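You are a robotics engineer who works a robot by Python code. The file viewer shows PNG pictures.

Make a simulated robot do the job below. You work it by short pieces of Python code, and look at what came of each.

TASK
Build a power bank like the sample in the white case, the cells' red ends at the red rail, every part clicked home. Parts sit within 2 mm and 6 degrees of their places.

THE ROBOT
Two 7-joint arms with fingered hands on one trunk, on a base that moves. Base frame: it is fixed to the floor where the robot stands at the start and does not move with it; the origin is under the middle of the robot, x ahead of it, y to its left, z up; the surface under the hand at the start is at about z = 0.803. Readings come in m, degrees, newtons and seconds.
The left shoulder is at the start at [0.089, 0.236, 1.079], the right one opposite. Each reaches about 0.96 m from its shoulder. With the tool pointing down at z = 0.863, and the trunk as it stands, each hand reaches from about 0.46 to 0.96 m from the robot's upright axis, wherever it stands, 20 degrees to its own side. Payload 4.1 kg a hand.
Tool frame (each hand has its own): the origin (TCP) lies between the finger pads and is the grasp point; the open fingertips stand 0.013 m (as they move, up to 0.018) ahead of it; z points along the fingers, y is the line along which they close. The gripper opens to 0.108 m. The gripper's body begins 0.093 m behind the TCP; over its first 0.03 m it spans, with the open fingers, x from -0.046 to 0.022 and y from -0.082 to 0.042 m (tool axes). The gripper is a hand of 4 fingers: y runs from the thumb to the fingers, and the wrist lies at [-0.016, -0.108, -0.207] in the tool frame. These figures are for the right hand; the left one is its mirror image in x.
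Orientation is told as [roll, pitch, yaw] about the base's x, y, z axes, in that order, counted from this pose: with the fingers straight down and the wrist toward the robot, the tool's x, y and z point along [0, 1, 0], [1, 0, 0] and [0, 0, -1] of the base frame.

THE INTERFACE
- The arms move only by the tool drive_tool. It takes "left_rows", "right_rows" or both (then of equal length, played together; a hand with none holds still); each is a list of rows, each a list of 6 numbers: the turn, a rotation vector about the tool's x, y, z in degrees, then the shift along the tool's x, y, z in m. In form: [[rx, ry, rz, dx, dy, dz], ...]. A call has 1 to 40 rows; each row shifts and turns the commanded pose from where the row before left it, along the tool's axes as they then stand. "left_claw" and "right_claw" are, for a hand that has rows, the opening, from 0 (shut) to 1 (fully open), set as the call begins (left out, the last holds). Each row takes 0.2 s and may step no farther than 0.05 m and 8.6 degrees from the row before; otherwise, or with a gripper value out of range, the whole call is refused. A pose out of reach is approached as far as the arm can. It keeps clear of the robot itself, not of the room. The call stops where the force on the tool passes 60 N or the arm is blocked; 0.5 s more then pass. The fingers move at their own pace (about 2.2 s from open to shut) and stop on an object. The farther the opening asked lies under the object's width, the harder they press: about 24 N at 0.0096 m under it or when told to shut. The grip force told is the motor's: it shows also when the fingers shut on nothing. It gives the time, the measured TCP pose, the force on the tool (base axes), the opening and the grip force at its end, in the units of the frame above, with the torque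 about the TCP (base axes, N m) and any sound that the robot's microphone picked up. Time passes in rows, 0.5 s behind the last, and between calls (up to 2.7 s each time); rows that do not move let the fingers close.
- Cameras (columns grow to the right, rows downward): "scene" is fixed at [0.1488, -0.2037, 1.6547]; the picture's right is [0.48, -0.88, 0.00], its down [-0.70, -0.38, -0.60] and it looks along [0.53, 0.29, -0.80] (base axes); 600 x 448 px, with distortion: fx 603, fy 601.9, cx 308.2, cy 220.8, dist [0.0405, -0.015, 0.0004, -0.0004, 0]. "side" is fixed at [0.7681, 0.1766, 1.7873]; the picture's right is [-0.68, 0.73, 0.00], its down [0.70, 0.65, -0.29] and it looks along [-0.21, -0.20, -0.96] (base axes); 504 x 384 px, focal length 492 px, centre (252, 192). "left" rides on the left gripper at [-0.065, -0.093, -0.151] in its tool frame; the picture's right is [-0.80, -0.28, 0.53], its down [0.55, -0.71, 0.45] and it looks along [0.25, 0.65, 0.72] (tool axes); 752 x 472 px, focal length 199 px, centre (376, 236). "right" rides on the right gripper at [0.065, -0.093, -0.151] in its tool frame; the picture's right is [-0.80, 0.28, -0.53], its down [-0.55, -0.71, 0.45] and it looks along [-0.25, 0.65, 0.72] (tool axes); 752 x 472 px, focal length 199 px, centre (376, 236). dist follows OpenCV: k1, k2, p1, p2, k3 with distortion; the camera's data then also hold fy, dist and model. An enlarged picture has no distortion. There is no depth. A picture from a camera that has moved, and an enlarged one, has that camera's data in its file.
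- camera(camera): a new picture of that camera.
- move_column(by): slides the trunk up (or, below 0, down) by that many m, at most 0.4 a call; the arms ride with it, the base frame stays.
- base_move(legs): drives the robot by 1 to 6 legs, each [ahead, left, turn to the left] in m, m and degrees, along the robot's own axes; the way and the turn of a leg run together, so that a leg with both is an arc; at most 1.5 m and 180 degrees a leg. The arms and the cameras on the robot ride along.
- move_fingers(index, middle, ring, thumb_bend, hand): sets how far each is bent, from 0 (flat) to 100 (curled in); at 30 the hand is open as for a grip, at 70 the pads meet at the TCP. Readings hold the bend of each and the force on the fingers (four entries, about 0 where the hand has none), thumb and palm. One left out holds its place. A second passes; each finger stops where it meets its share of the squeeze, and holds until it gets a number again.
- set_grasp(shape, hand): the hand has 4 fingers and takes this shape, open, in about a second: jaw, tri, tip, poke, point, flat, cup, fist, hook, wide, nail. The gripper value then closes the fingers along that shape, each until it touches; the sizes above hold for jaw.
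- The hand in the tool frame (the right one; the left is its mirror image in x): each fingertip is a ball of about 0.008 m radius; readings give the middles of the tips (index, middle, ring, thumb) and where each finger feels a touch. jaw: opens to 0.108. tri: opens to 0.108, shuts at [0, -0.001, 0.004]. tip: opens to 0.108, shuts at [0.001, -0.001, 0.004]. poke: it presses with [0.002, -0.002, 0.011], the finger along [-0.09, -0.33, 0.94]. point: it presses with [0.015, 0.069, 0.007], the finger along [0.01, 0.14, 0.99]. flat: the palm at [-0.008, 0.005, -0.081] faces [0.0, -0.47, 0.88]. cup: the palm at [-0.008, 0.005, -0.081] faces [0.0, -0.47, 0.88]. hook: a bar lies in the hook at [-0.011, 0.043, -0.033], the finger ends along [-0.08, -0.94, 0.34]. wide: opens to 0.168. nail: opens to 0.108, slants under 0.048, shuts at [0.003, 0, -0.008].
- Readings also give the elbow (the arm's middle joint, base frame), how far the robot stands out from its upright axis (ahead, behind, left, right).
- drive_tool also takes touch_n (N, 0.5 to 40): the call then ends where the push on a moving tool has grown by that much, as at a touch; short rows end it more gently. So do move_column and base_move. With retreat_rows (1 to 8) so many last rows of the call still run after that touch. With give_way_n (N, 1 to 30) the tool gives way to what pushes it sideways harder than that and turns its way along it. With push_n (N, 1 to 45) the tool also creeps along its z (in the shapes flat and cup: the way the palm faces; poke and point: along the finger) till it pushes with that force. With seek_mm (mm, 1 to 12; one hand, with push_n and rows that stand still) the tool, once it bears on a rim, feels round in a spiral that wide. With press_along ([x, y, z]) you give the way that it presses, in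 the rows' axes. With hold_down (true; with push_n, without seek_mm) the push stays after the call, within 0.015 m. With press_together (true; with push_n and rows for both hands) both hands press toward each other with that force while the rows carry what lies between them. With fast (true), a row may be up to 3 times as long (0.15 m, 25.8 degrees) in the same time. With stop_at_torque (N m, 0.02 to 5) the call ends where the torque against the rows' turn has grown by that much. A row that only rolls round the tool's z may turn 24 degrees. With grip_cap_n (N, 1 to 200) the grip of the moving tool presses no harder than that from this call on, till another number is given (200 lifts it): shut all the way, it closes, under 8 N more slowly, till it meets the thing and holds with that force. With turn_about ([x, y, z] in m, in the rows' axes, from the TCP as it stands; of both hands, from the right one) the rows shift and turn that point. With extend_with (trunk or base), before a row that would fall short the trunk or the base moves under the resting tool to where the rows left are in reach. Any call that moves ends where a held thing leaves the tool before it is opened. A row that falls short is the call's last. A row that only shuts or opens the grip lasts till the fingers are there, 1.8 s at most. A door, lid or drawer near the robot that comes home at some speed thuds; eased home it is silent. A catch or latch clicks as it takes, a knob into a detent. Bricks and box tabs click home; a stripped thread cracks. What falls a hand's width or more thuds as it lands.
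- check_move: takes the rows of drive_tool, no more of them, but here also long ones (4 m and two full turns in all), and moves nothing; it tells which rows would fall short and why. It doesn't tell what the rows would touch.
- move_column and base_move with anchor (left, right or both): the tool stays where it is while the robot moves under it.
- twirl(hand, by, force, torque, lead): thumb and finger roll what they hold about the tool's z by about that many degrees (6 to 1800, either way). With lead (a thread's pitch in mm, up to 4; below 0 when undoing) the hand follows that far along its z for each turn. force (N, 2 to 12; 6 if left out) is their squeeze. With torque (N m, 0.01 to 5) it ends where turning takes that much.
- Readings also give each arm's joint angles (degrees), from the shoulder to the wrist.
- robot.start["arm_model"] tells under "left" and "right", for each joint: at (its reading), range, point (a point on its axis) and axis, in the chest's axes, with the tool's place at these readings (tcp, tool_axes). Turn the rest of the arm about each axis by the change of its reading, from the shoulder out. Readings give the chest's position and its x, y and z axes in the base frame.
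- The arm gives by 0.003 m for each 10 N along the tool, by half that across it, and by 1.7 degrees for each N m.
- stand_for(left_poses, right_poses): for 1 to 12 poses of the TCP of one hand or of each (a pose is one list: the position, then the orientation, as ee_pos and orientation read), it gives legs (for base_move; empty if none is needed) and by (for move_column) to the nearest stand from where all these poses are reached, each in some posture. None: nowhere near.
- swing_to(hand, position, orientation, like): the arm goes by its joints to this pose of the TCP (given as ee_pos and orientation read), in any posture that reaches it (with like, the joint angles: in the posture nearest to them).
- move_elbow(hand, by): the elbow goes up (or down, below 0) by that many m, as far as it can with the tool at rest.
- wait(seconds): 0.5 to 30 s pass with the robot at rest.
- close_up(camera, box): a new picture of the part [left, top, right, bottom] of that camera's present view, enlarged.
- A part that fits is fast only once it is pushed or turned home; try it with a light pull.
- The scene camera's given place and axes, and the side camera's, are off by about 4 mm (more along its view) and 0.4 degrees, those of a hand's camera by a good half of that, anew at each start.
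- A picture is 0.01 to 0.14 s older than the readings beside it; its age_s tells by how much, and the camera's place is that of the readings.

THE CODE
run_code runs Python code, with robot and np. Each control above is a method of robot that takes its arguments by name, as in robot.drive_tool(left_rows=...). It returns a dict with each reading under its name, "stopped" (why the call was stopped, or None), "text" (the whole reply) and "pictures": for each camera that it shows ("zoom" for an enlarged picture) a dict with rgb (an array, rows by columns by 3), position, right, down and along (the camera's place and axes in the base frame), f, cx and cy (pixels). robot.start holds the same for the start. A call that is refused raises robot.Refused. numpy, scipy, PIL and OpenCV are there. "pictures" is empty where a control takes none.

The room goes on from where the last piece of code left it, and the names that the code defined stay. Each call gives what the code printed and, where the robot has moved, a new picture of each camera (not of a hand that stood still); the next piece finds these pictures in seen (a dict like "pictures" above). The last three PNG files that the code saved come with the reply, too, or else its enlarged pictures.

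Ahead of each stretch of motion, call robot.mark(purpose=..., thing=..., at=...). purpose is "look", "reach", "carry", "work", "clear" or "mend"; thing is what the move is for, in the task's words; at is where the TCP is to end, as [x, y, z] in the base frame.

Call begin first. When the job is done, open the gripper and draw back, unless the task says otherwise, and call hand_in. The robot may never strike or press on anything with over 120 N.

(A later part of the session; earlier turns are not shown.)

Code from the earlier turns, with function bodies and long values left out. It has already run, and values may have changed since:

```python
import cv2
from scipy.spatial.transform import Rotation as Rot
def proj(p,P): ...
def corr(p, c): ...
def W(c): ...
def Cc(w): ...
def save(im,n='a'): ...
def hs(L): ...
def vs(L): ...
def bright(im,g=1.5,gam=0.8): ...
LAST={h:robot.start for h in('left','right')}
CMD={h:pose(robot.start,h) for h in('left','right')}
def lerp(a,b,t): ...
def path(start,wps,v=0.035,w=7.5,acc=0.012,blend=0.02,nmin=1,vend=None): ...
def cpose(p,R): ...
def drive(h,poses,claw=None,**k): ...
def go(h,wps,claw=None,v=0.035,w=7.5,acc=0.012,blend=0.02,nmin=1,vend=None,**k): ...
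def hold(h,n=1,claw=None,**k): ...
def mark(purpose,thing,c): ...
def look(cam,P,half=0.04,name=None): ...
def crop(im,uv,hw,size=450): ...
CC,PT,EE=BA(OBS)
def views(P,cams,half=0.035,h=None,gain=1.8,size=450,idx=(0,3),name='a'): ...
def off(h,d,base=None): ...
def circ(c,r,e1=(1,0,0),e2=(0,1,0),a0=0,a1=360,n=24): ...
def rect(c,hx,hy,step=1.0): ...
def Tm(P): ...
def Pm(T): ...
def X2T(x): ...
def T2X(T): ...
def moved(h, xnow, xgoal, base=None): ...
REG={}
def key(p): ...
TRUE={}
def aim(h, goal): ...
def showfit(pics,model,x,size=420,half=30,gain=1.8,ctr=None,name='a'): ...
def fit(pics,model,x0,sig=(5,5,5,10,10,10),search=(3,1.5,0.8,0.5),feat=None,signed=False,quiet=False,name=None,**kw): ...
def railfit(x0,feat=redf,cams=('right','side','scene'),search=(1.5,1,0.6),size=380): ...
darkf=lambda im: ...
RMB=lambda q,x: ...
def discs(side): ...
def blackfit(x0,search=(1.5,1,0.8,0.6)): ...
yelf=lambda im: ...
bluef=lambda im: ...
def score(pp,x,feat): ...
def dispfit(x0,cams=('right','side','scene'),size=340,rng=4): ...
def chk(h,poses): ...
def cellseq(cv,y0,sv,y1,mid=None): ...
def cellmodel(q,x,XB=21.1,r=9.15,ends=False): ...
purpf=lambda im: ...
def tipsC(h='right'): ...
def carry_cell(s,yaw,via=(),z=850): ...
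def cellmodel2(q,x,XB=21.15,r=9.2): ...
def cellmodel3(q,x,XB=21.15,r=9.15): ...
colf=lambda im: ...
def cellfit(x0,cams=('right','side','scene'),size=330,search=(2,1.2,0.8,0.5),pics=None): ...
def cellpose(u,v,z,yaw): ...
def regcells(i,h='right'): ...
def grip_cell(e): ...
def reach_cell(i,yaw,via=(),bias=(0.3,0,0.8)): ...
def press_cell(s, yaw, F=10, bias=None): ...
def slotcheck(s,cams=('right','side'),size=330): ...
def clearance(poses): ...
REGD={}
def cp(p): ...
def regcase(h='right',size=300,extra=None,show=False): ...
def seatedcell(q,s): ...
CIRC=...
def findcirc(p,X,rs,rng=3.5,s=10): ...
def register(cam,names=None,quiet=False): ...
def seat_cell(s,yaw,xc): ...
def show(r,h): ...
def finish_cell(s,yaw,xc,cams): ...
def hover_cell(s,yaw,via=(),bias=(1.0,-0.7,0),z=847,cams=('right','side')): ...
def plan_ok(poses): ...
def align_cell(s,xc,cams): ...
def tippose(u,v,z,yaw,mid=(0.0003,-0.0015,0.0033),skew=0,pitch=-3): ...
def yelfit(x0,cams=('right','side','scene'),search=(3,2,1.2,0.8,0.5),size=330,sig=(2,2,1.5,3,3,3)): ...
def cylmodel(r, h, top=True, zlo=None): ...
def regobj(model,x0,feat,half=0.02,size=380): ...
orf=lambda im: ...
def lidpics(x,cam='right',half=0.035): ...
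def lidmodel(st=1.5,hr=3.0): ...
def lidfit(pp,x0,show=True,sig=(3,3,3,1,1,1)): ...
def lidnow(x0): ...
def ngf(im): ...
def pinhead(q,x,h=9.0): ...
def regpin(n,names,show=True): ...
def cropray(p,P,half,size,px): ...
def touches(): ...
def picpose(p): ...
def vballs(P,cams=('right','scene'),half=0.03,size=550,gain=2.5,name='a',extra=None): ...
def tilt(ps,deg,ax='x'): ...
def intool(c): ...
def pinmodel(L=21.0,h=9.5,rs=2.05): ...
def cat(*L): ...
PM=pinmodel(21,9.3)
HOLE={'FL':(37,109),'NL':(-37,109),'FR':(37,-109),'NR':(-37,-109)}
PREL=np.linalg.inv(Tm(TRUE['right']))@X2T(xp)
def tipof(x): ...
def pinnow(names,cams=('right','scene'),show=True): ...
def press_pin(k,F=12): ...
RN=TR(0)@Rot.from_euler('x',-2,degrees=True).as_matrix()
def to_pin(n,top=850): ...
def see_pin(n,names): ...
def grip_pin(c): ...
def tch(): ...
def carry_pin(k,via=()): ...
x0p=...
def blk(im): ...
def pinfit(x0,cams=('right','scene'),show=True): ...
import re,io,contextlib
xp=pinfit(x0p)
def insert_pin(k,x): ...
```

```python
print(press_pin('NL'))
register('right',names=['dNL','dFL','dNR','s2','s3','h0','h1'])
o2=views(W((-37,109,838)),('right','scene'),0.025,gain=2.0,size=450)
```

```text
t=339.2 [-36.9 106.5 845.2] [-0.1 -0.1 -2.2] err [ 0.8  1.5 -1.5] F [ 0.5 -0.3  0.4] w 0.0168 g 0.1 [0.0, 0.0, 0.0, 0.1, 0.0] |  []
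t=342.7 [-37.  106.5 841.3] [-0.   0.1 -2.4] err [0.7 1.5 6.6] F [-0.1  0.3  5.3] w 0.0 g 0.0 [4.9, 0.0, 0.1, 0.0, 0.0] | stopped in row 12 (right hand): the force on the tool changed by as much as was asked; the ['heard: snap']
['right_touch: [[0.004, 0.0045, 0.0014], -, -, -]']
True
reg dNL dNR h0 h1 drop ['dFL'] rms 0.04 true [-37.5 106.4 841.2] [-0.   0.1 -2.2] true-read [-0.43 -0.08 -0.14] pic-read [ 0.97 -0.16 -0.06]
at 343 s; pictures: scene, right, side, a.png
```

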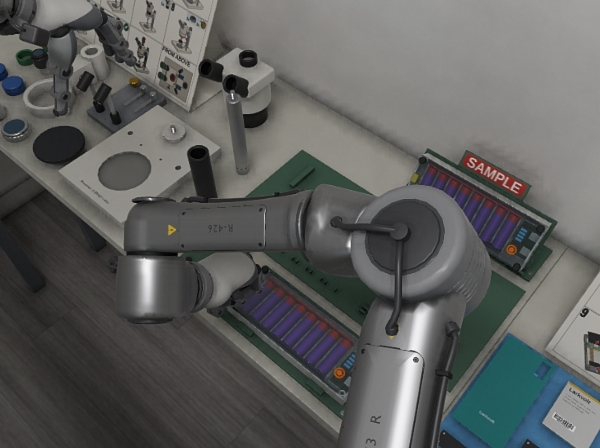

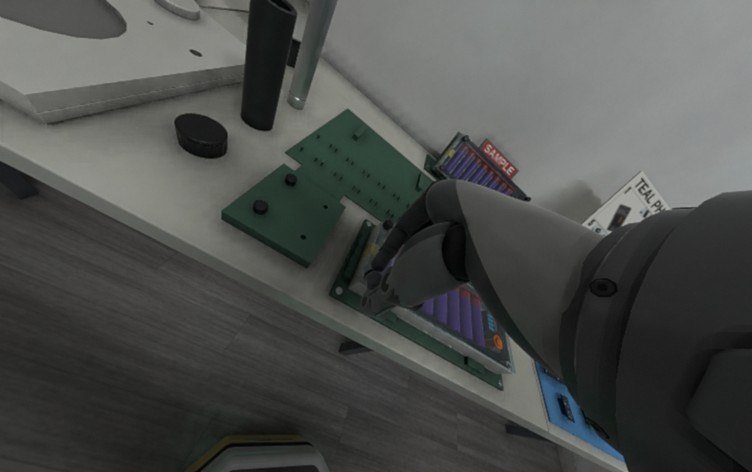

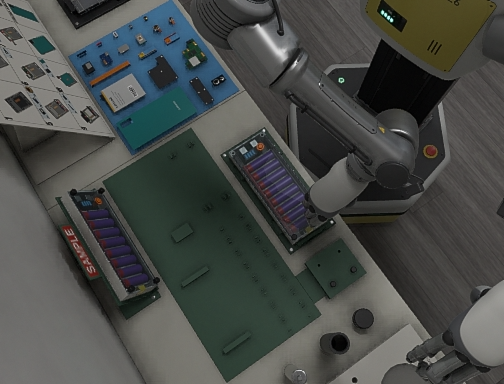

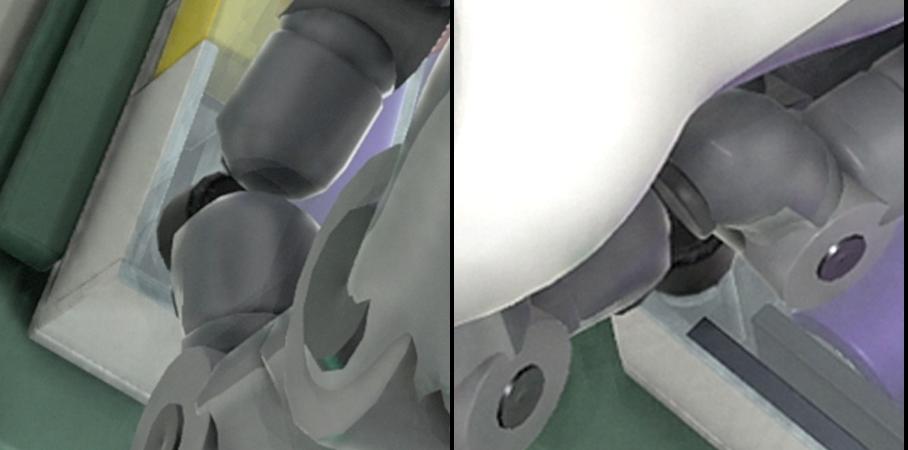

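```python
def to_pin(n,top=850):
    c=Cc(PT[n]); g=(W((c[0]+0.9,c[1]-1.6,818.8)),RN); a=aim('right',g)
    mark('reach','pin',(c[0]+0.3,c[1]-1.6,813.5))
    wps=[off('right',(0,0,top-Cc(TRUE['right'][0])[2])),off('right',(0,0,top-818-6),a),off('right',(0,0,10),a),a]
    ps=path(CMD['right'],wps,v=0.035,acc=0.008,blend=[0.008,0.012,0.003],vend=0.003); print(clearance(ps))
    r=go('right',wps,claw=0.2,v=0.035,acc=0.008,blend=[0.008,0.012,0.003],vend=0.003)
to_pin('s2')
c=see_pin('s2',['dNL','s3','h0','h1','dNR','dFL'])
```

```text
[186. 103.]
t=345.6 [-24.3 221.7 816.3] [-0.  -0.2 -2.2] err [-0.8 -1.6 -2.6] F [-0.3  0.2 -0.7] w 0.0212 g 0.0 [0.1, 0.1, 0.0, 0.1, 0.0] |  []
reg dNL drop [] rms 0.01 true [-25.1 221.6 816.2] [-0.1 -0.  -2. ] true-read [-0.83 -0.13 -0.14] pic-read [-1.19 -0.75  0.23]
fit [-25.23 225.17 823.61   0.    -0.     0.  ] ['right 37/0.12']
circ [-25.31 224.89 823.61] 0.675 in tool [ 3.58  0.13 -7.41] [ 3.29  0.05 -7.42]
at 346 s; pictures: scene, right, side, a.png
```

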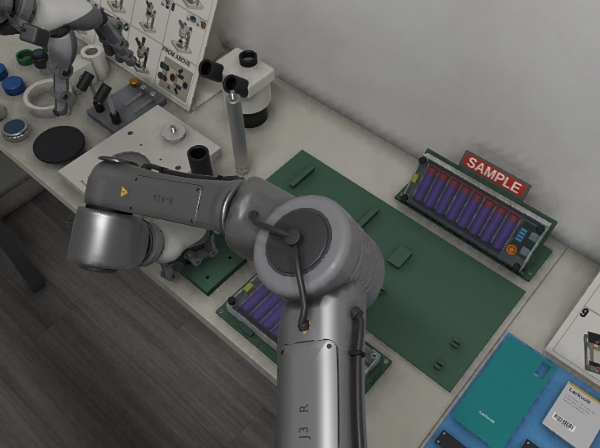

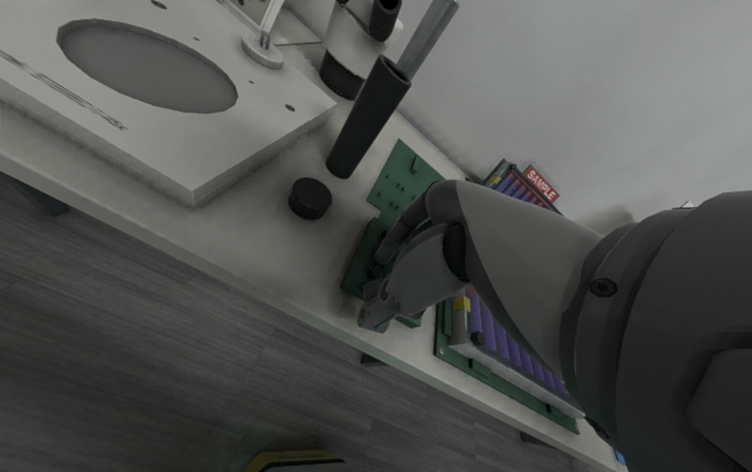

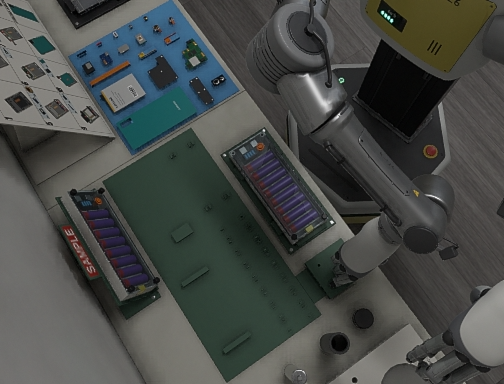

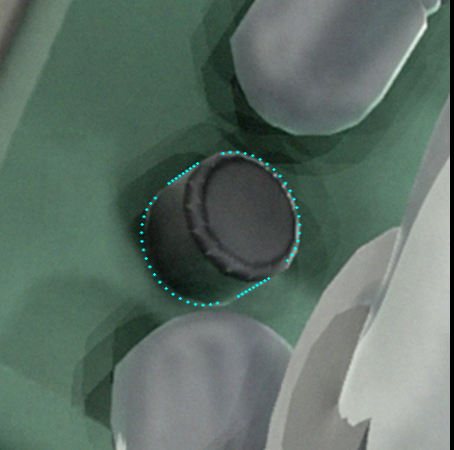

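```python
def grip_pin(c):
    e=intool(c); a=off('right',(e[1]+0.4,e[0]-1.7,-0.8))
    r=drive('right',[a])
    r=hold('right',2,push_n=4)
    print(touches())
    r=hold('right',4,claw=0.0,grip_cap_n=5,push_n=4)
    print(touches()); print(np.round(np.array(LAST['right']['right_fingertips'])[[0,3]]*1000,1).tolist())
grip_pin(c)
register('right',names=['dNL','s3','h0','h1','dNR']); print(tipsC(),intool(c))
o2=views(PT['s2'],('right','scene'),0.025,gain=2.5,size=450)
```

```text
t=346.2 [-23.  224.4 816.1] [-0.  -0.2 -2.2] err [-0.1 -0.9 -2. ] F [0.4 0.4 0. ] w 0.0212 g 0.0 [0.1, 0.0, 0.1, 0.0, 0.0] |  []
t=346.9 [-23.8 224.5 813.9] [-0.  -0.2 -2.2] err [-0.8 -0.7 -4.2] F [-0.9  0.7  3.9] w 0.0218 g 0.0 [1.1, 0.1, 0.0, 0.0, 2.1] |  []
['right_touch: [[0.0044, 0.016, 0.0013], -, -, [0.0063, -0.0151, 0.0003]]']
t=348.2 [-23.3 225.1 813.2] [-0.  -0.2 -2.2] err [ 0.5  0.6 -0.7] F [ 0.8 -0.2  2.7] w 0.0097 g 4.4 [5.5, 0.0, 0.0, 0.0, 4.2] |  []
['right_touch: [[0.003, 0.0061, -0.0048], -, -, [0.0006, -0.0068, -0.0074]]']
[[3.4, 10.6, -7.2], [1.8, -12.4, -9.2]]
reg dNL drop [] rms 0.01 true [-23.  223.3 813. ] [-0.1 -0.1 -2.1] true-read [ 0.35 -1.85 -0.26] pic-read [ 0.78 -2.21  0.29]
[[-12.6 226.7 820.6]
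 [-35.7 225.1 821.7]] [  1.89  -1.89 -10.71]
at 348 s; pictures: scene, right, side, a.png
```

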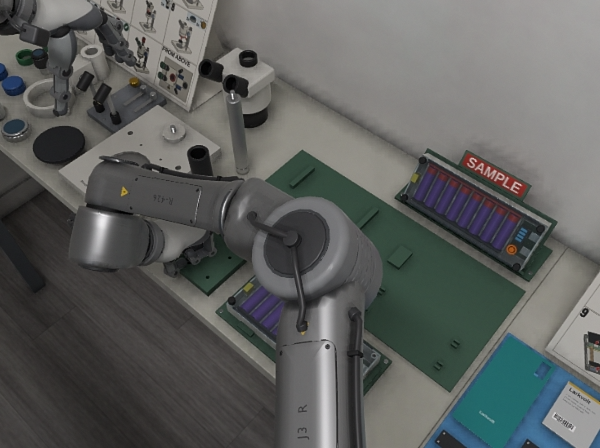

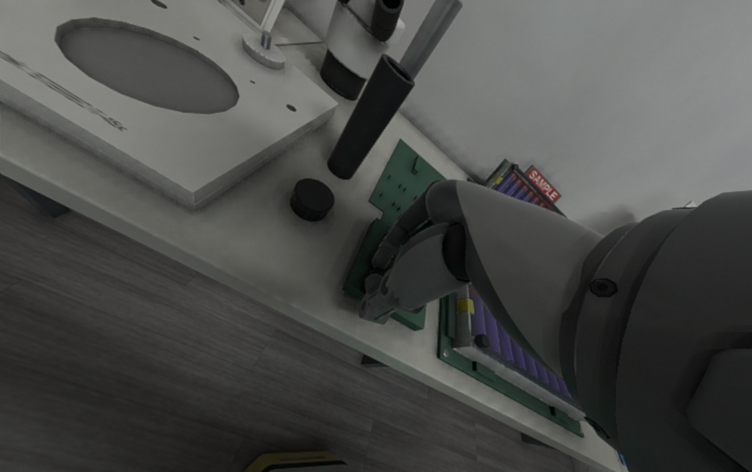

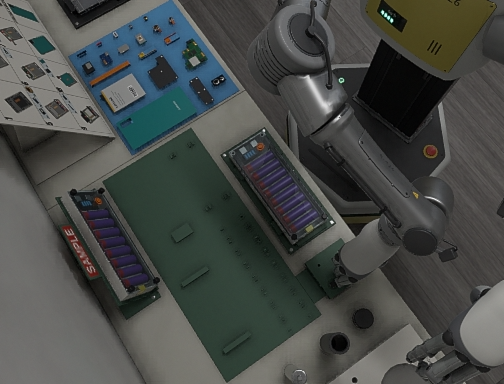

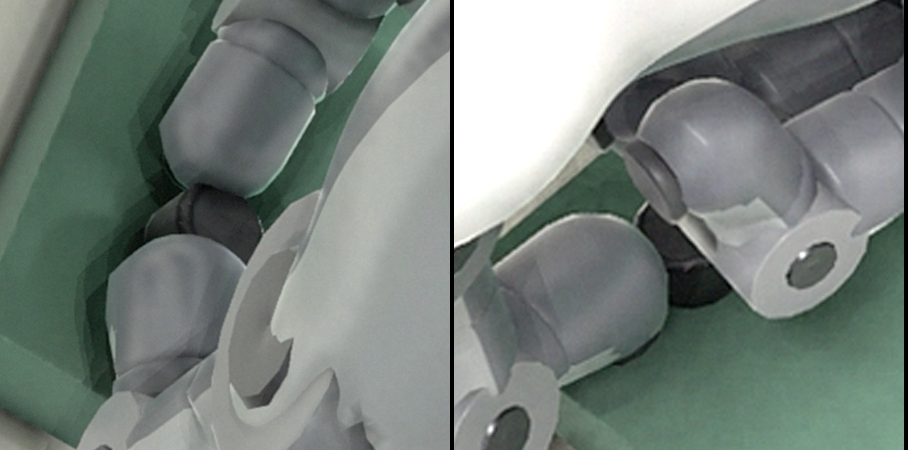

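```python
def lift_pin(k,names):
    global PREL
    hu,hv=HOLE[k]; mark('carry','pin',(hu-0.5,hv-2.2,833))
    r=drive('right',[off('right',(0,0,z)) for z in (2,5.5,10,15,20)])
    print(tch(), LAST['right']['right_finger forces'])
    register('right',names=names)
    x0=T2X(Tm(TRUE['right'])@PREL); x0[2]+=0.6; x=pinfit(x0)
    print('in tool',intool(x[:3]),intool(tipof(x))); return x
xp=lift_pin('NR',['dNL','dFL','s3','h0','h1','h2','dNR'])
```

```text
t=349.6 [-22.7 224.4 832.2] [-0.  -0.2 -2.2] err [ 0.6 -0.7 -1. ] F [-0.  -0.4 -0.1] w 0.0077 g 3.2 [2.7, 0.1, 0.1, 0.0, 2.6] |  []
[[ 1.   5.  -6.1]
 [-0.6 -5.9 -8.4]] [2.7, 0.1, 0.1, 0.0, 2.6, 0.0]
reg dNL h2 drop [] rms 0.01 true [-22.5 223.8 832.2] [-0.1 -0.1 -2. ] true-read [ 0.22 -0.68 -0.09] pic-read [ 1.7  -0.4   1.05]
fit [-24.18 223.88 840.97   3.18   1.89  -0.12] ['right 32/0.14', 'scene 26/0.15']
 tip [-24.87 225.05 820.01]
in tool [ 0.11 -1.35 -8.86] [ 1.33 -2.78 12.05]
at 350 s; pictures: scene, right, side, a.png
```

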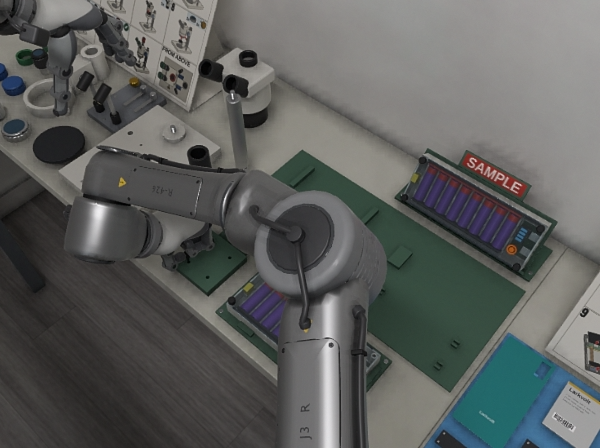

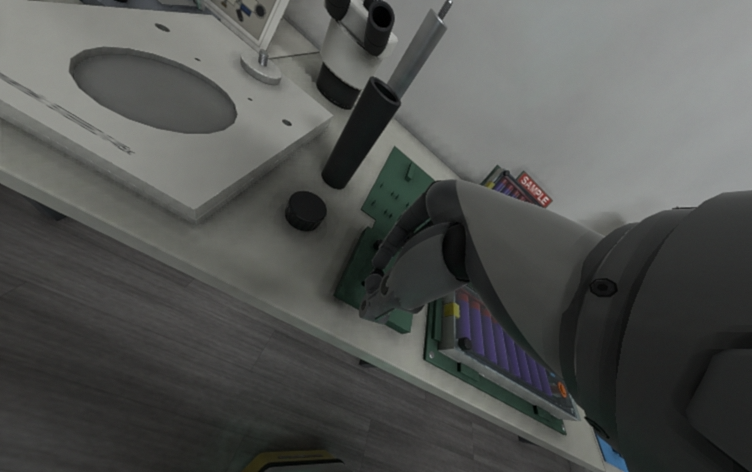

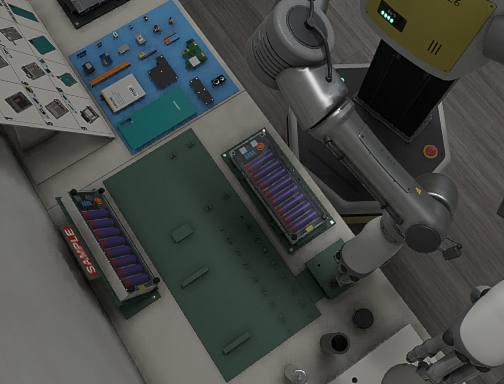

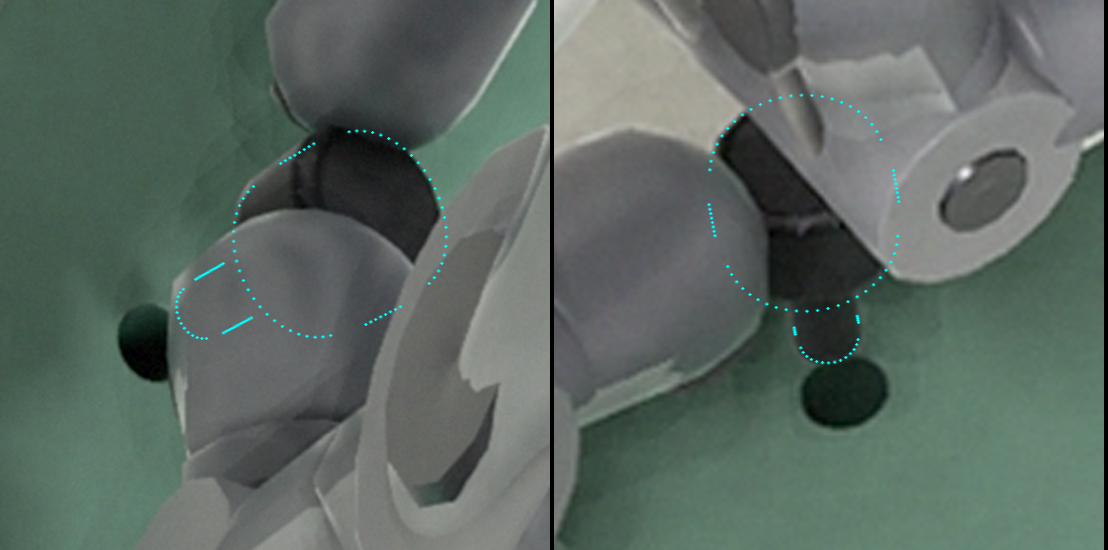

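```python
pp=[look(c,W(xp[:3]-[0,0,12]),0.022) for c in ('right','scene')]
for xs in (xp,xp+[0,0.4,0,-2,-2,0],xp+[0.3,0.4,0.3,-1,0,0]):
    x=fit(pp,PM,xs,sig=(1,1,1,5,5,0.01),search=(1,0.7,0.5,0.4),feat=ngf,signed=True); print(np.round(tipof(x),2),intool(x[:3]),intool(tipof(x)))
showfit(pp,PM,x,600,15,gain=3,ctr=[x[:3]-[0,0,11]]*2,name='a')
```

```text
fit [-23.99 224.2  840.45   3.63   1.53  -0.12] ['right 30/0.15', 'scene 23/0.24']
[-24.55 225.53 819.5 ] [ 0.43 -1.18 -8.34] [ 1.81 -2.48 12.58]
fit [-23.98 224.2  840.44   3.49   1.73  -0.12] ['right 31/0.14', 'scene 24/0.17']
[-24.6  225.48 819.49] [ 0.43 -1.16 -8.33] [ 1.76 -2.53 12.58]
fit [-24.03 224.21 840.49   3.53   1.48  -0.12] ['right 32/0.17', 'scene 24/0.21']
[-24.57 225.51 819.54] [ 0.44 -1.22 -8.38] [ 1.78 -2.5  12.53]
at 350 s; pictures: a.png
```

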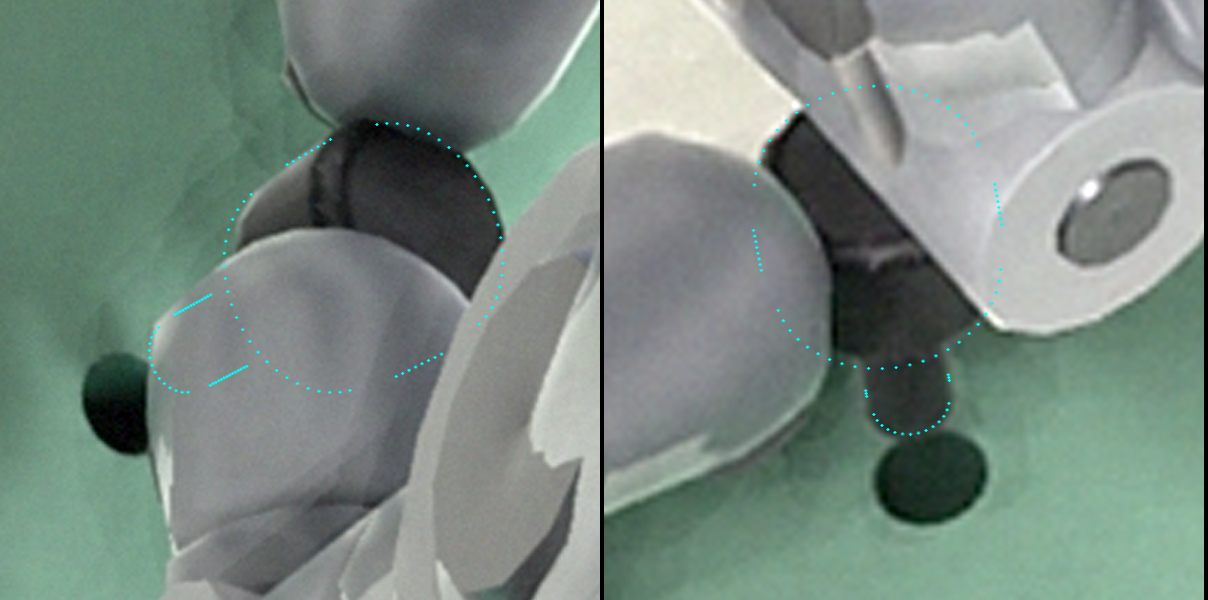

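```python
def toolview(p,z=-9,half=14,s=18):
    P,R=picpose(p); g=(np.arange(2*half*s)/s-half); X,Y=np.meshgrid(-g,-g)
    pts=P+np.stack([X,Y,np.full_like(X,z)],-1).reshape(-1,3)/1000@R.T
    uv=proj(corr(p,CC['right']),pts).reshape(X.shape+(2,)).astype(np.float32)
    return cv2.remap(bright(p['rgb'],3),uv[...,0],uv[...,1],cv2.INTER_LINEAR)
A_=toolview(o2['right']); B_=toolview(pp[0])
save(hs([A_,B_,np.dstack([A_[...,1],B_[...,1],B_[...,1]])]),'a')
```

```text
at 350 s; pictures: a.png
```

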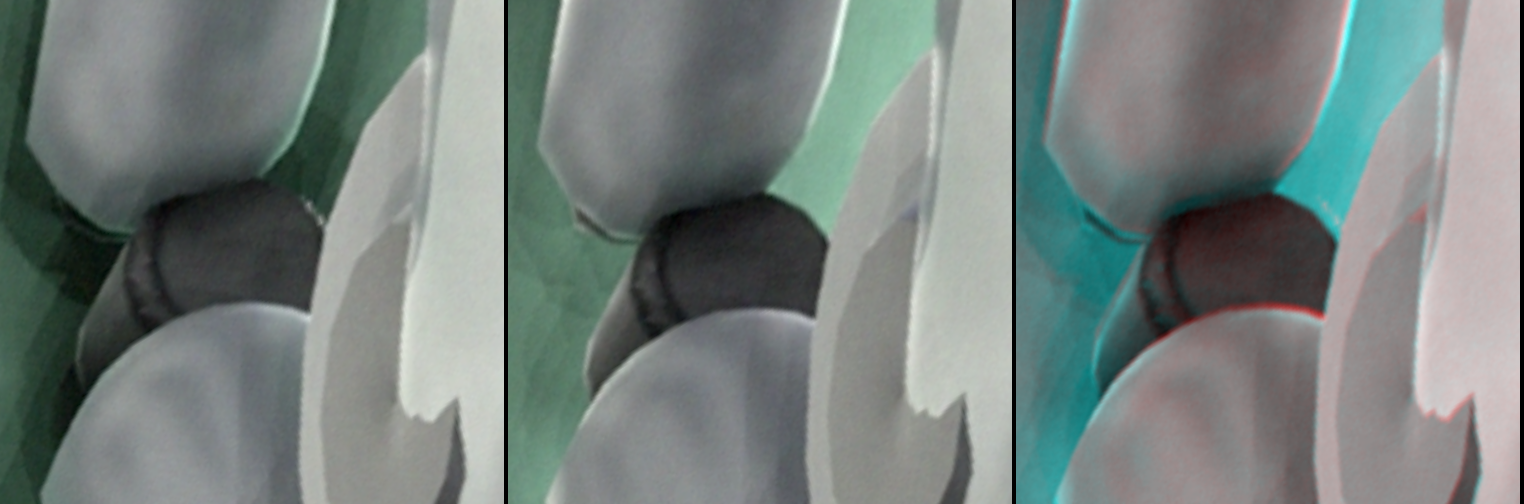

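```python
PM=pinmodel(21,8.9)
x=fit(pp,PM,x,sig=(1,1,1,5,5,0.01),search=(1,0.7,0.5,0.4),feat=ngf,signed=True); print(np.round(tipof(x),2),intool(x[:3]),intool(tipof(x)))
PT['kNL']=W((-37,109,840.8)); CIRC['kNL']=(4.5,); PT['ringc']=W((-18,-88.2,832)); CIRC['ringc']=(8.0,)
def carry_far(k,x,yaw):
    global PREL
    hu,hv=HOLE[k]; PREL=np.linalg.inv(Tm(TRUE['right']))@X2T(x)
    a=moved('right',x,[hu,hv,856.3,x[3]*0.15,x[4]*0.15,x[5]+yaw]); print(cpose(*a))
    wps=[off('right',(0,0,875-x[2])),off('right',(0,0,14),a),a]
    kw=dict(v=0.035,acc=0.007,blend=[0.02,0.012])
    ps=path(CMD['right'],wps,**kw); print(len(ps),clearance(ps))
    if not plan_ok(ps): return False
    r=go('right',wps,**kw); print(tch()); return True
MR=['dNL','dNR','dFL','dFR','kNL','kFL','ringc','h0','h1']
if carry_far('NR',x,-35):
    register('right',names=MR)
    x0p=T2X(Tm(TRUE['right'])@PREL); print(np.round(x0p,2),np.round(tipof(x0p),2))
    xp=pinfit(x0p,cams=('right','side','scene'))
```

```text
fit [-23.71 223.96 840.22   5.47   1.95  -0.12] ['right 36/0.15', 'scene 14/0.34']
[-24.41 225.96 819.33] [ 0.19 -0.9  -8.1 ] [ 2.24 -2.35 12.75]
(array([ -36.2, -108.9,  849.3]), array([-34.9,  -6.2,  -0.4]))
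16 [185. 102.]
every row is in reach
t=353.1 [ -35.6 -108.4  849. ] [-34.6  -6.3  -0.3] err [ 0.6  0.4 -0.2] F [-0.3 -0.4  0.2] w 0.0066 g 2.5 [2.7, 0.1, 0.0, 0.0, 2.9] |  []
[[ 0.9  5.8 -6.4]
 [ 0.  -6.1 -6.6]]
reg dFR ringc drop [] rms 0.21 true [ -37.5 -110.   848.7] [-34.1  -5.8   0.1] true-read [-1.98 -1.56 -0.32] pic-read [-1.47 -1.95  0.67]
[ -38.17 -108.5   856.72    0.78    0.83  -34.37] [ -38.26 -108.1   835.72]
fit [ -39.06 -108.03  856.37   -3.18  -10.98  -34.37] ['right 39/0.12', 'side 31/0.29', 'scene 19/0.33']
 tip [ -36.42 -111.24  835.79]
at 353 s; pictures: scene, right, side, a.png
```

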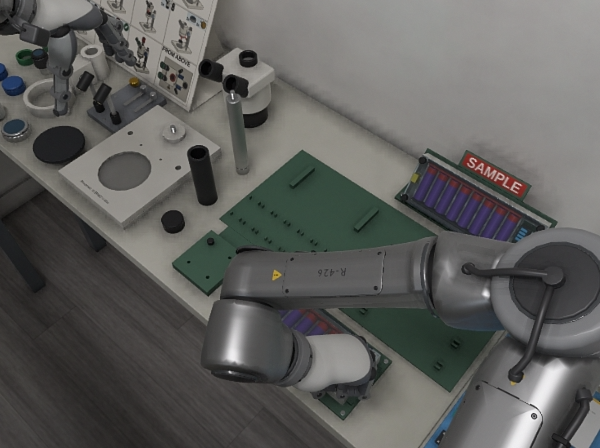

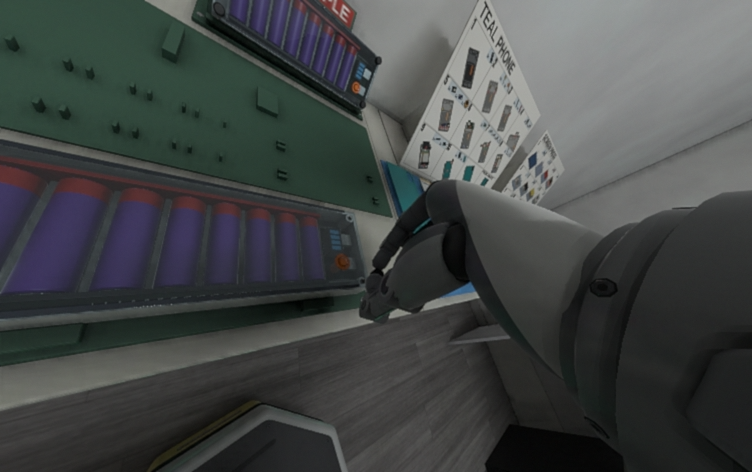

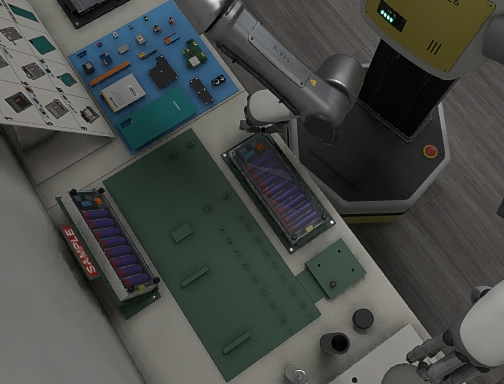

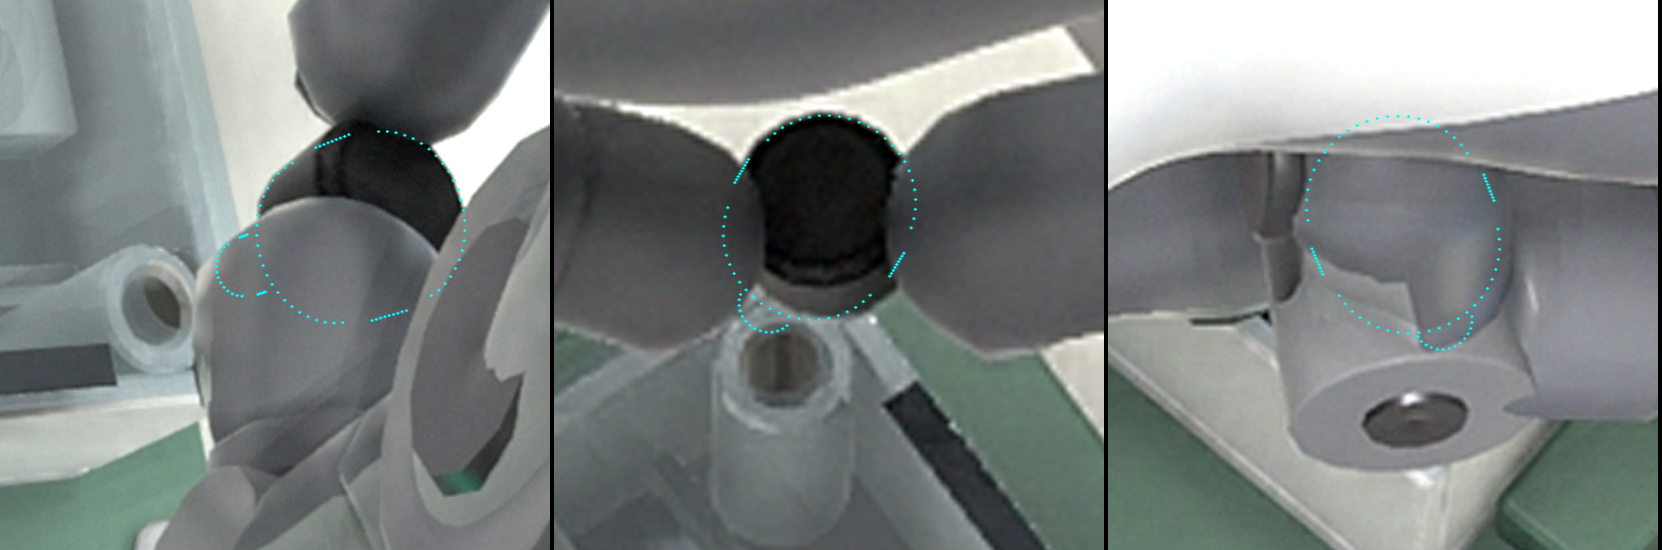

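```python
LM2=cat(rect((-41.9,0,0),1.5,102,1.5),rect((41.9,0,0),1.5,102,1.5),circ((-18,-88.2,0),8,n=40))
ps_=[look('side',W((0,v,832)),0.045) for v in (-80,0,80)]
LT=fit(ps_,LM2,np.array([0,0,832,0,0,0.]),sig=(1,1,0.2,0.02,0.02,0.5),search=(1,0.6,0.5))
def reglid(spots=((-18,-88),(35,-85),(-40,-55),(40,-20),(-40,0)),show=False):
    register('right',names=[],quiet=True)
    pp=[look('right',W((u,v,832)),0.03) for u,v in spots]
    for p in pp: REG.pop(key(p),None); REGD.pop(key(p),None)
    best=None
    for d in ([0,0,0],[1.5,0,0],[-1.5,0,0],[0,0,1.2],[0,0,-1.2],[0,1.5,0],[0,-1.5,0]):
        s=io.StringIO()
        with contextlib.redirect_stdout(s): y=fit(pp,LM2,LT+np.r_[d,0,0,0],sig=(3,3,3,0.4,0.4,0.4),search=(2,1.2,0.8,0.6,0.5))
        sc=sum(int(t) for t in re.findall(r' (\d+)/',s.getvalue()))
        if best is None or sc>best[0]: best=(sc,y,s.getvalue())
    print(best[2],end=''); y=best[1]
    if show: showfit(pp[:4],LM2,y,380,30,gain=2.2,name='b')
    D=X2T(LT)@np.linalg.inv(X2T(y)); REGD[key(pp[0])]=D
    TRUE['right']=Pm(D@Tm(picpose(pp[0]))); print('true',cpose(*TRUE['right']))
reglid(show=True)
x0p=T2X(Tm(TRUE['right'])@PREL); print(np.round(x0p,2),np.round(tipof(x0p),2))
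pp=[look(c,W(x0p[:3]-[0,0,12]),0.022) for c in ('right','side')]
showfit(pp,PM,x0p,600,18,gain=2,ctr=[x0p[:3]-[0,0,13]]*2,name='a')
```

```text
fit [  1.4    1.28 837.97   1.02   0.     0.24] ['side 230/0.09', 'side 253/0.12', 'side 147/0.18']
fit [  1.29  -1.99 831.7    0.13  -4.41   0.37] ['right 129/0.03', 'right 80/0.07', 'right 154/0.02', 'right 91/0.04', 'right 102/0.04']
true (array([ -35.7, -107.3,  857.3]), array([-34.7,  -5.2,   4.3]))
[ -35.7  -105.92  865.29   -1.1     4.48  -35.05] [ -37.28 -105.3   844.36]
at 353 s; pictures: b.png, a.png
```

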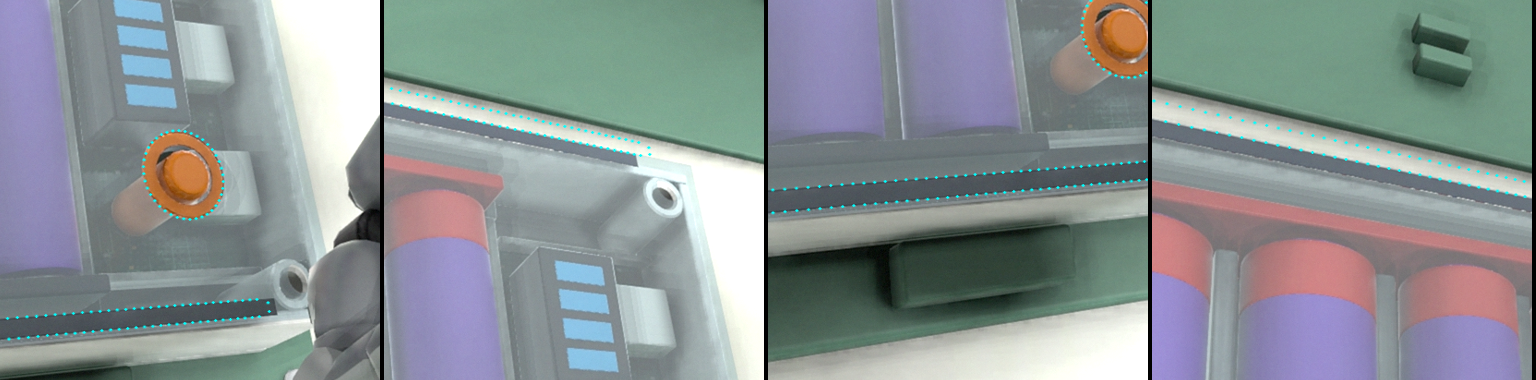

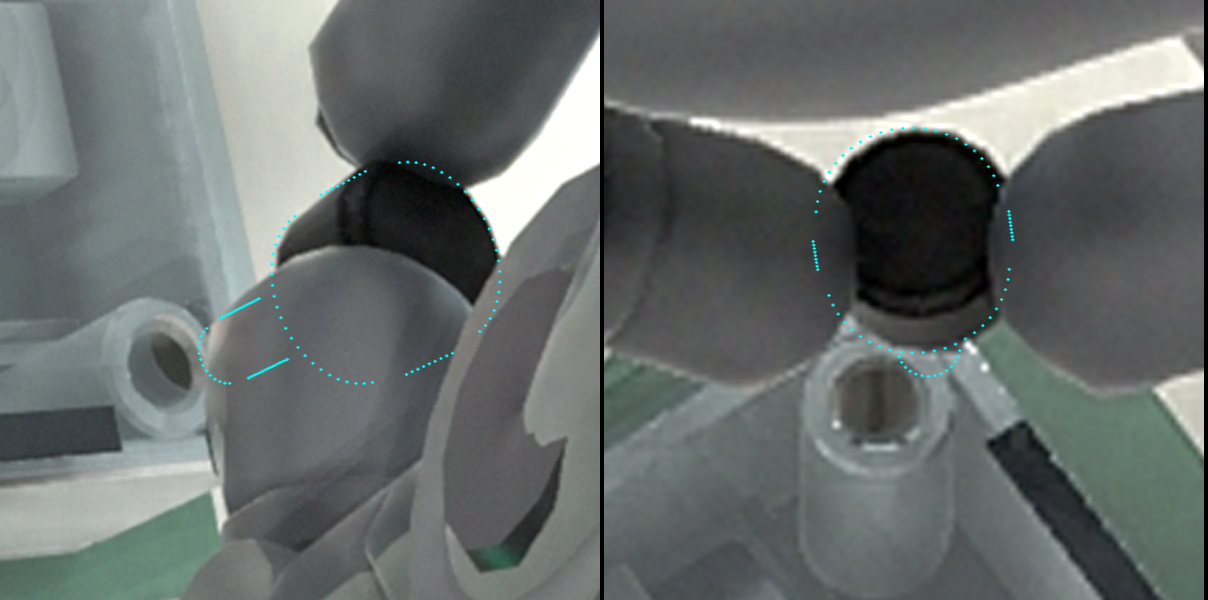

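```python
LT=np.array([0.1,0,832.0,0,0,0.2])
def reglid(spots=((-18,-88),(35,-85),(-40,-55),(40,-20),(-40,0)),show=False):
    pp=[look('right',W((u,v,832)),0.03) for u,v in spots]
    for p in pp: REG.pop(key(p),None); REGD.pop(key(p),None)
    best=None
    for d in [(a,b,c) for a in(-1.2,0,1.2) for b in(-1.2,1.2) for c in(-1.2,0,1.2)]:
        s=io.StringIO()
        with contextlib.redirect_stdout(s): y=fit(pp,LM2,LT+np.r_[d,0,0,0],sig=(3,3,3,0.4,0.4,0.4),search=(1.0,0.8,0.6,0.5))
        sc=sum(int(t) for t in re.findall(r' (\d+)/',s.getvalue()))
        if abs(y[3:]-LT[3:]).max()>1.0: continue
        if best is None or sc>best[0]: best=(sc,y,s.getvalue())
    print(best[2],end=''); y=best[1]
    if show: showfit(pp[:4],LM2,y,380,30,gain=2.2,name='b')
    D=X2T(LT)@np.linalg.inv(X2T(y)); REGD[key(pp[0])]=D
    TRUE['right']=Pm(D@Tm(picpose(pp[0]))); print('true',cpose(*TRUE['right']))
reglid(show=True)
x0p=T2X(Tm(TRUE['right'])@PREL); print(np.round(x0p,2),np.round(tipof(x0p),2))
pp=[look(c,W(x0p[:3]-[0,0,12]),0.022) for c in ('right','side')]
showfit(pp,PM,x0p,600,18,gain=2,ctr=[x0p[:3]-[0,0,13]]*2,name='a')
```

```text
fit [  0.54  -0.76 831.99   0.11   0.3    0.38] ['right 133/0.03', 'right 109/0.04', 'right 158/0.02', 'right 131/0.04', 'right 101/0.03']
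true (array([ -37.9, -109.5,  849.7]), array([-34.8,  -6.2,  -0.5]))
[ -38.6  -107.92  857.7     0.82    0.06  -35.05] [ -38.44 -107.66  836.7 ]
at 353 s; pictures: b.png, a.png
```

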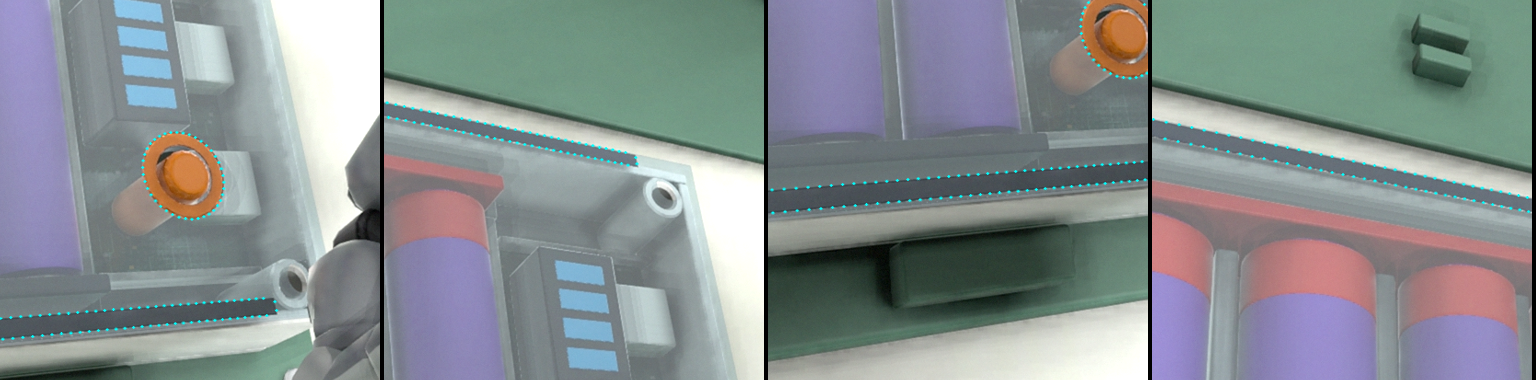

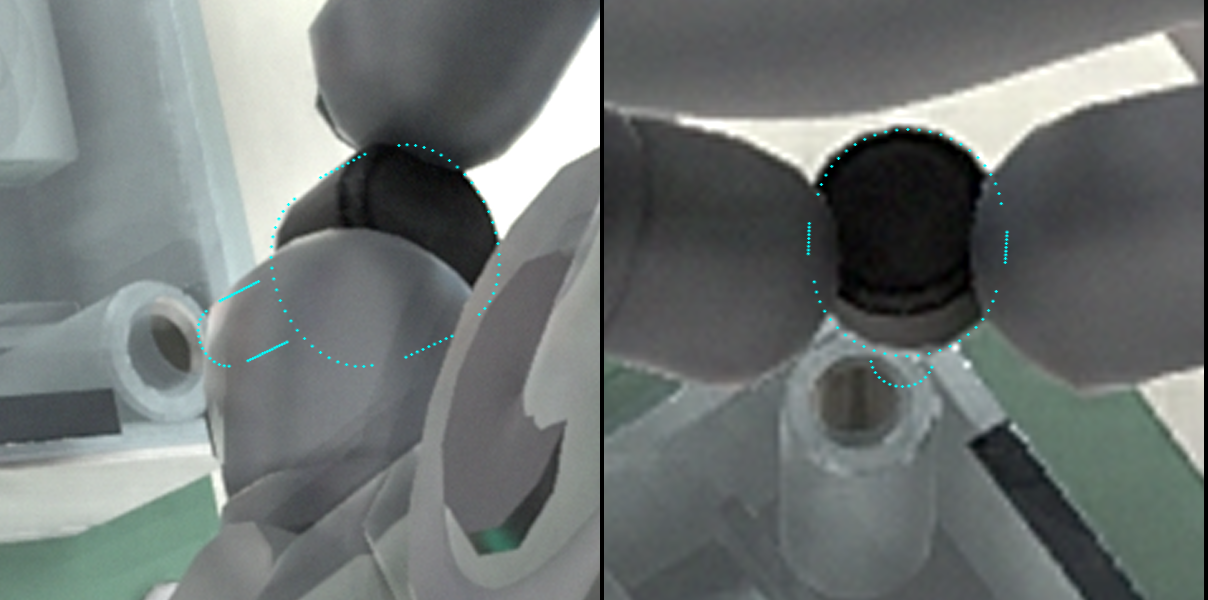

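```python
top=np.array([-38.6,-107.95,857.7]); pT,RT=TRUE['right']
Rn=RT@Rot.from_euler('y',5.5,degrees=True).as_matrix()
print(cpose(pT,Rn))
if abs(cpose(pT,Rn)[1][1])>3: Rn=RT@Rot.from_euler('y',-5.5,degrees=True).as_matrix()
g=(W((-37,-109,855.3))-Rn@(RT.T@(W(top)-pT)),Rn); print(cpose(*g))
a=aim('right',g)
r=drive('right',[lerp(CMD['right'],a,t) for t in (0.3,0.7,1)])
print(tch())
reglid()
x0p=T2X(Tm(TRUE['right'])@PREL); print(np.round(x0p,2),np.round(tipof(x0p),2))
xv=np.r_[x0p[:3],0,0,0]
pp=[look(c,W(x0p[:3]-[0,0,12]),0.022) for c in ('right','side')]
showfit(pp,pinmodel(20,8.9),xv,600,18,gain=2,ctr=[x0p[:3]-[0,0,13]]*2,name='a')
```

```text
(array([ -37.9, -109.5,  849.7]), array([-34.6,  -1.6,  -3.6]))
(array([ -35.9, -109.9,  847.3]), array([-34.6,  -1.6,  -3.6]))
t=354.2 [ -33.5 -109.5  847.3] [-34.7  -1.8  -3.3] err [ 0.6 -0.2  0.4] F [-0.1  0.3 -0.1] w 0.007 g 3.2 [3.0, 0.0, 0.0, 0.1, 3.0] |  []
[[ 1.6  4.7 -6. ]
 [-0.3 -5.9 -8. ]]
fit [ -0.11  -0.73 832.71  -0.1    0.32   0.47] ['right 132/0.03', 'right 111/0.05', 'right 158/0.02', 'right 131/0.05', 'right 102/0.03']
true (array([ -35.2, -110.3,  846.6]), array([-35. ,  -1.8,  -3.4]))
[ -36.29 -109.4   854.65    6.06    0.14  -35.05] [ -35.06 -107.56  833.76]
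at 354 s; pictures: scene, right, side, a.png
```

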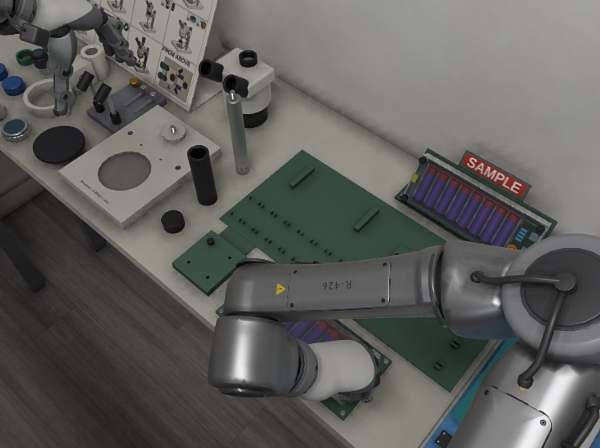

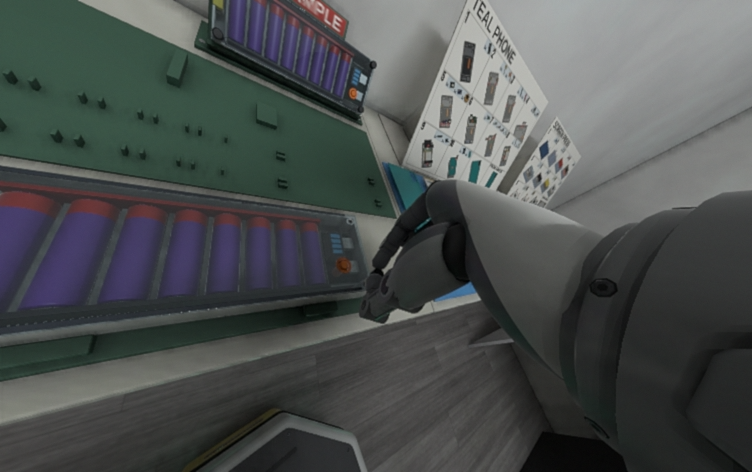

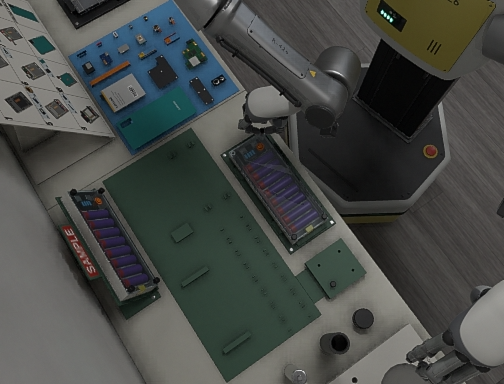

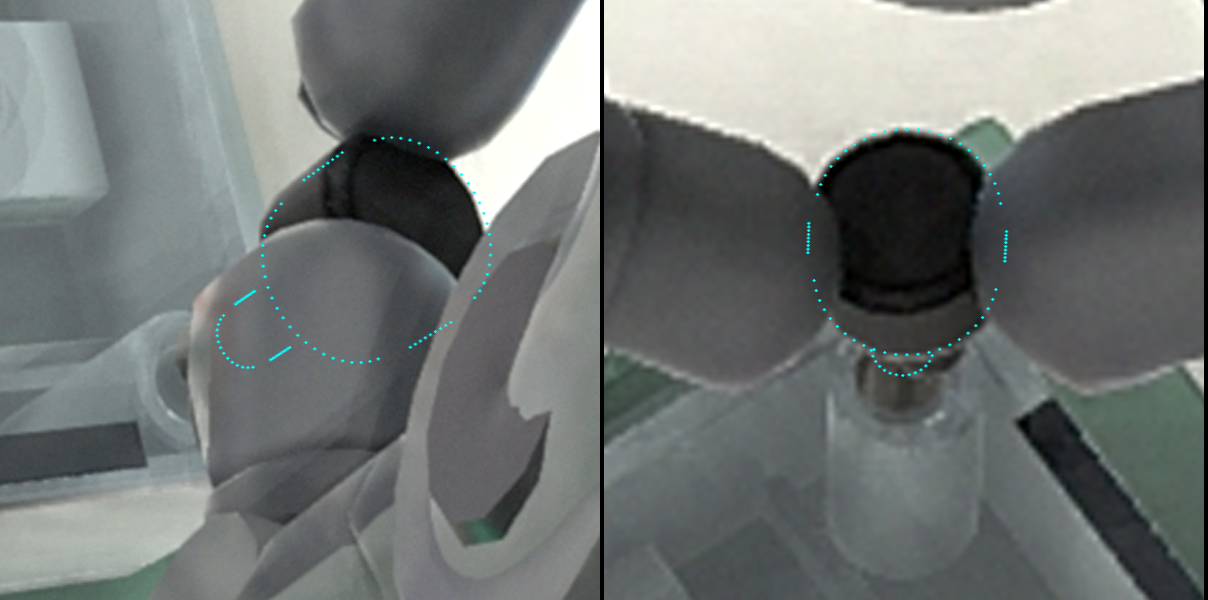

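```python
p=look('side',W((-37,-109,838)),0.012); q=cp(p)
ims=[look('side',W((-37,-109,838)),0.012)['rgb'].astype(float) for i in range(6)]
im=np.mean(ims,0); c=proj(q,W((-37,-109,838))); k=q['f']/1000/np.linalg.norm(W((-37,-109,838))-q['position']); print(k)
I=crop(np.clip(255*(im/140)**0.7,0,255).astype(np.uint8),c,12*k,900); J=I.copy()
def draw(J,P,col):
    for u in (proj(q,W(P))-c)*900/(24*k)+450: cv2.circle(J,(int(u[0]*16),int(u[1]*16)),24,col,-1,cv2.LINE_AA,4)
draw(J,circ((-37,-109,832),3.0,n=40)[0],(0,255,0)); draw(J,circ((-37,-109,828.8),2.85,n=40)[0],(255,255,0)); draw(J,circ((-37,-109,834.6),2.0,n=30)[0],(255,0,0))
draw(J,circ((-37,-109,854.2),5.5,n=50)[0],(0,255,255))
save(hs([I,J]),'a')
```

```text
2.8410300979676886
at 354 s; pictures: a.png
```

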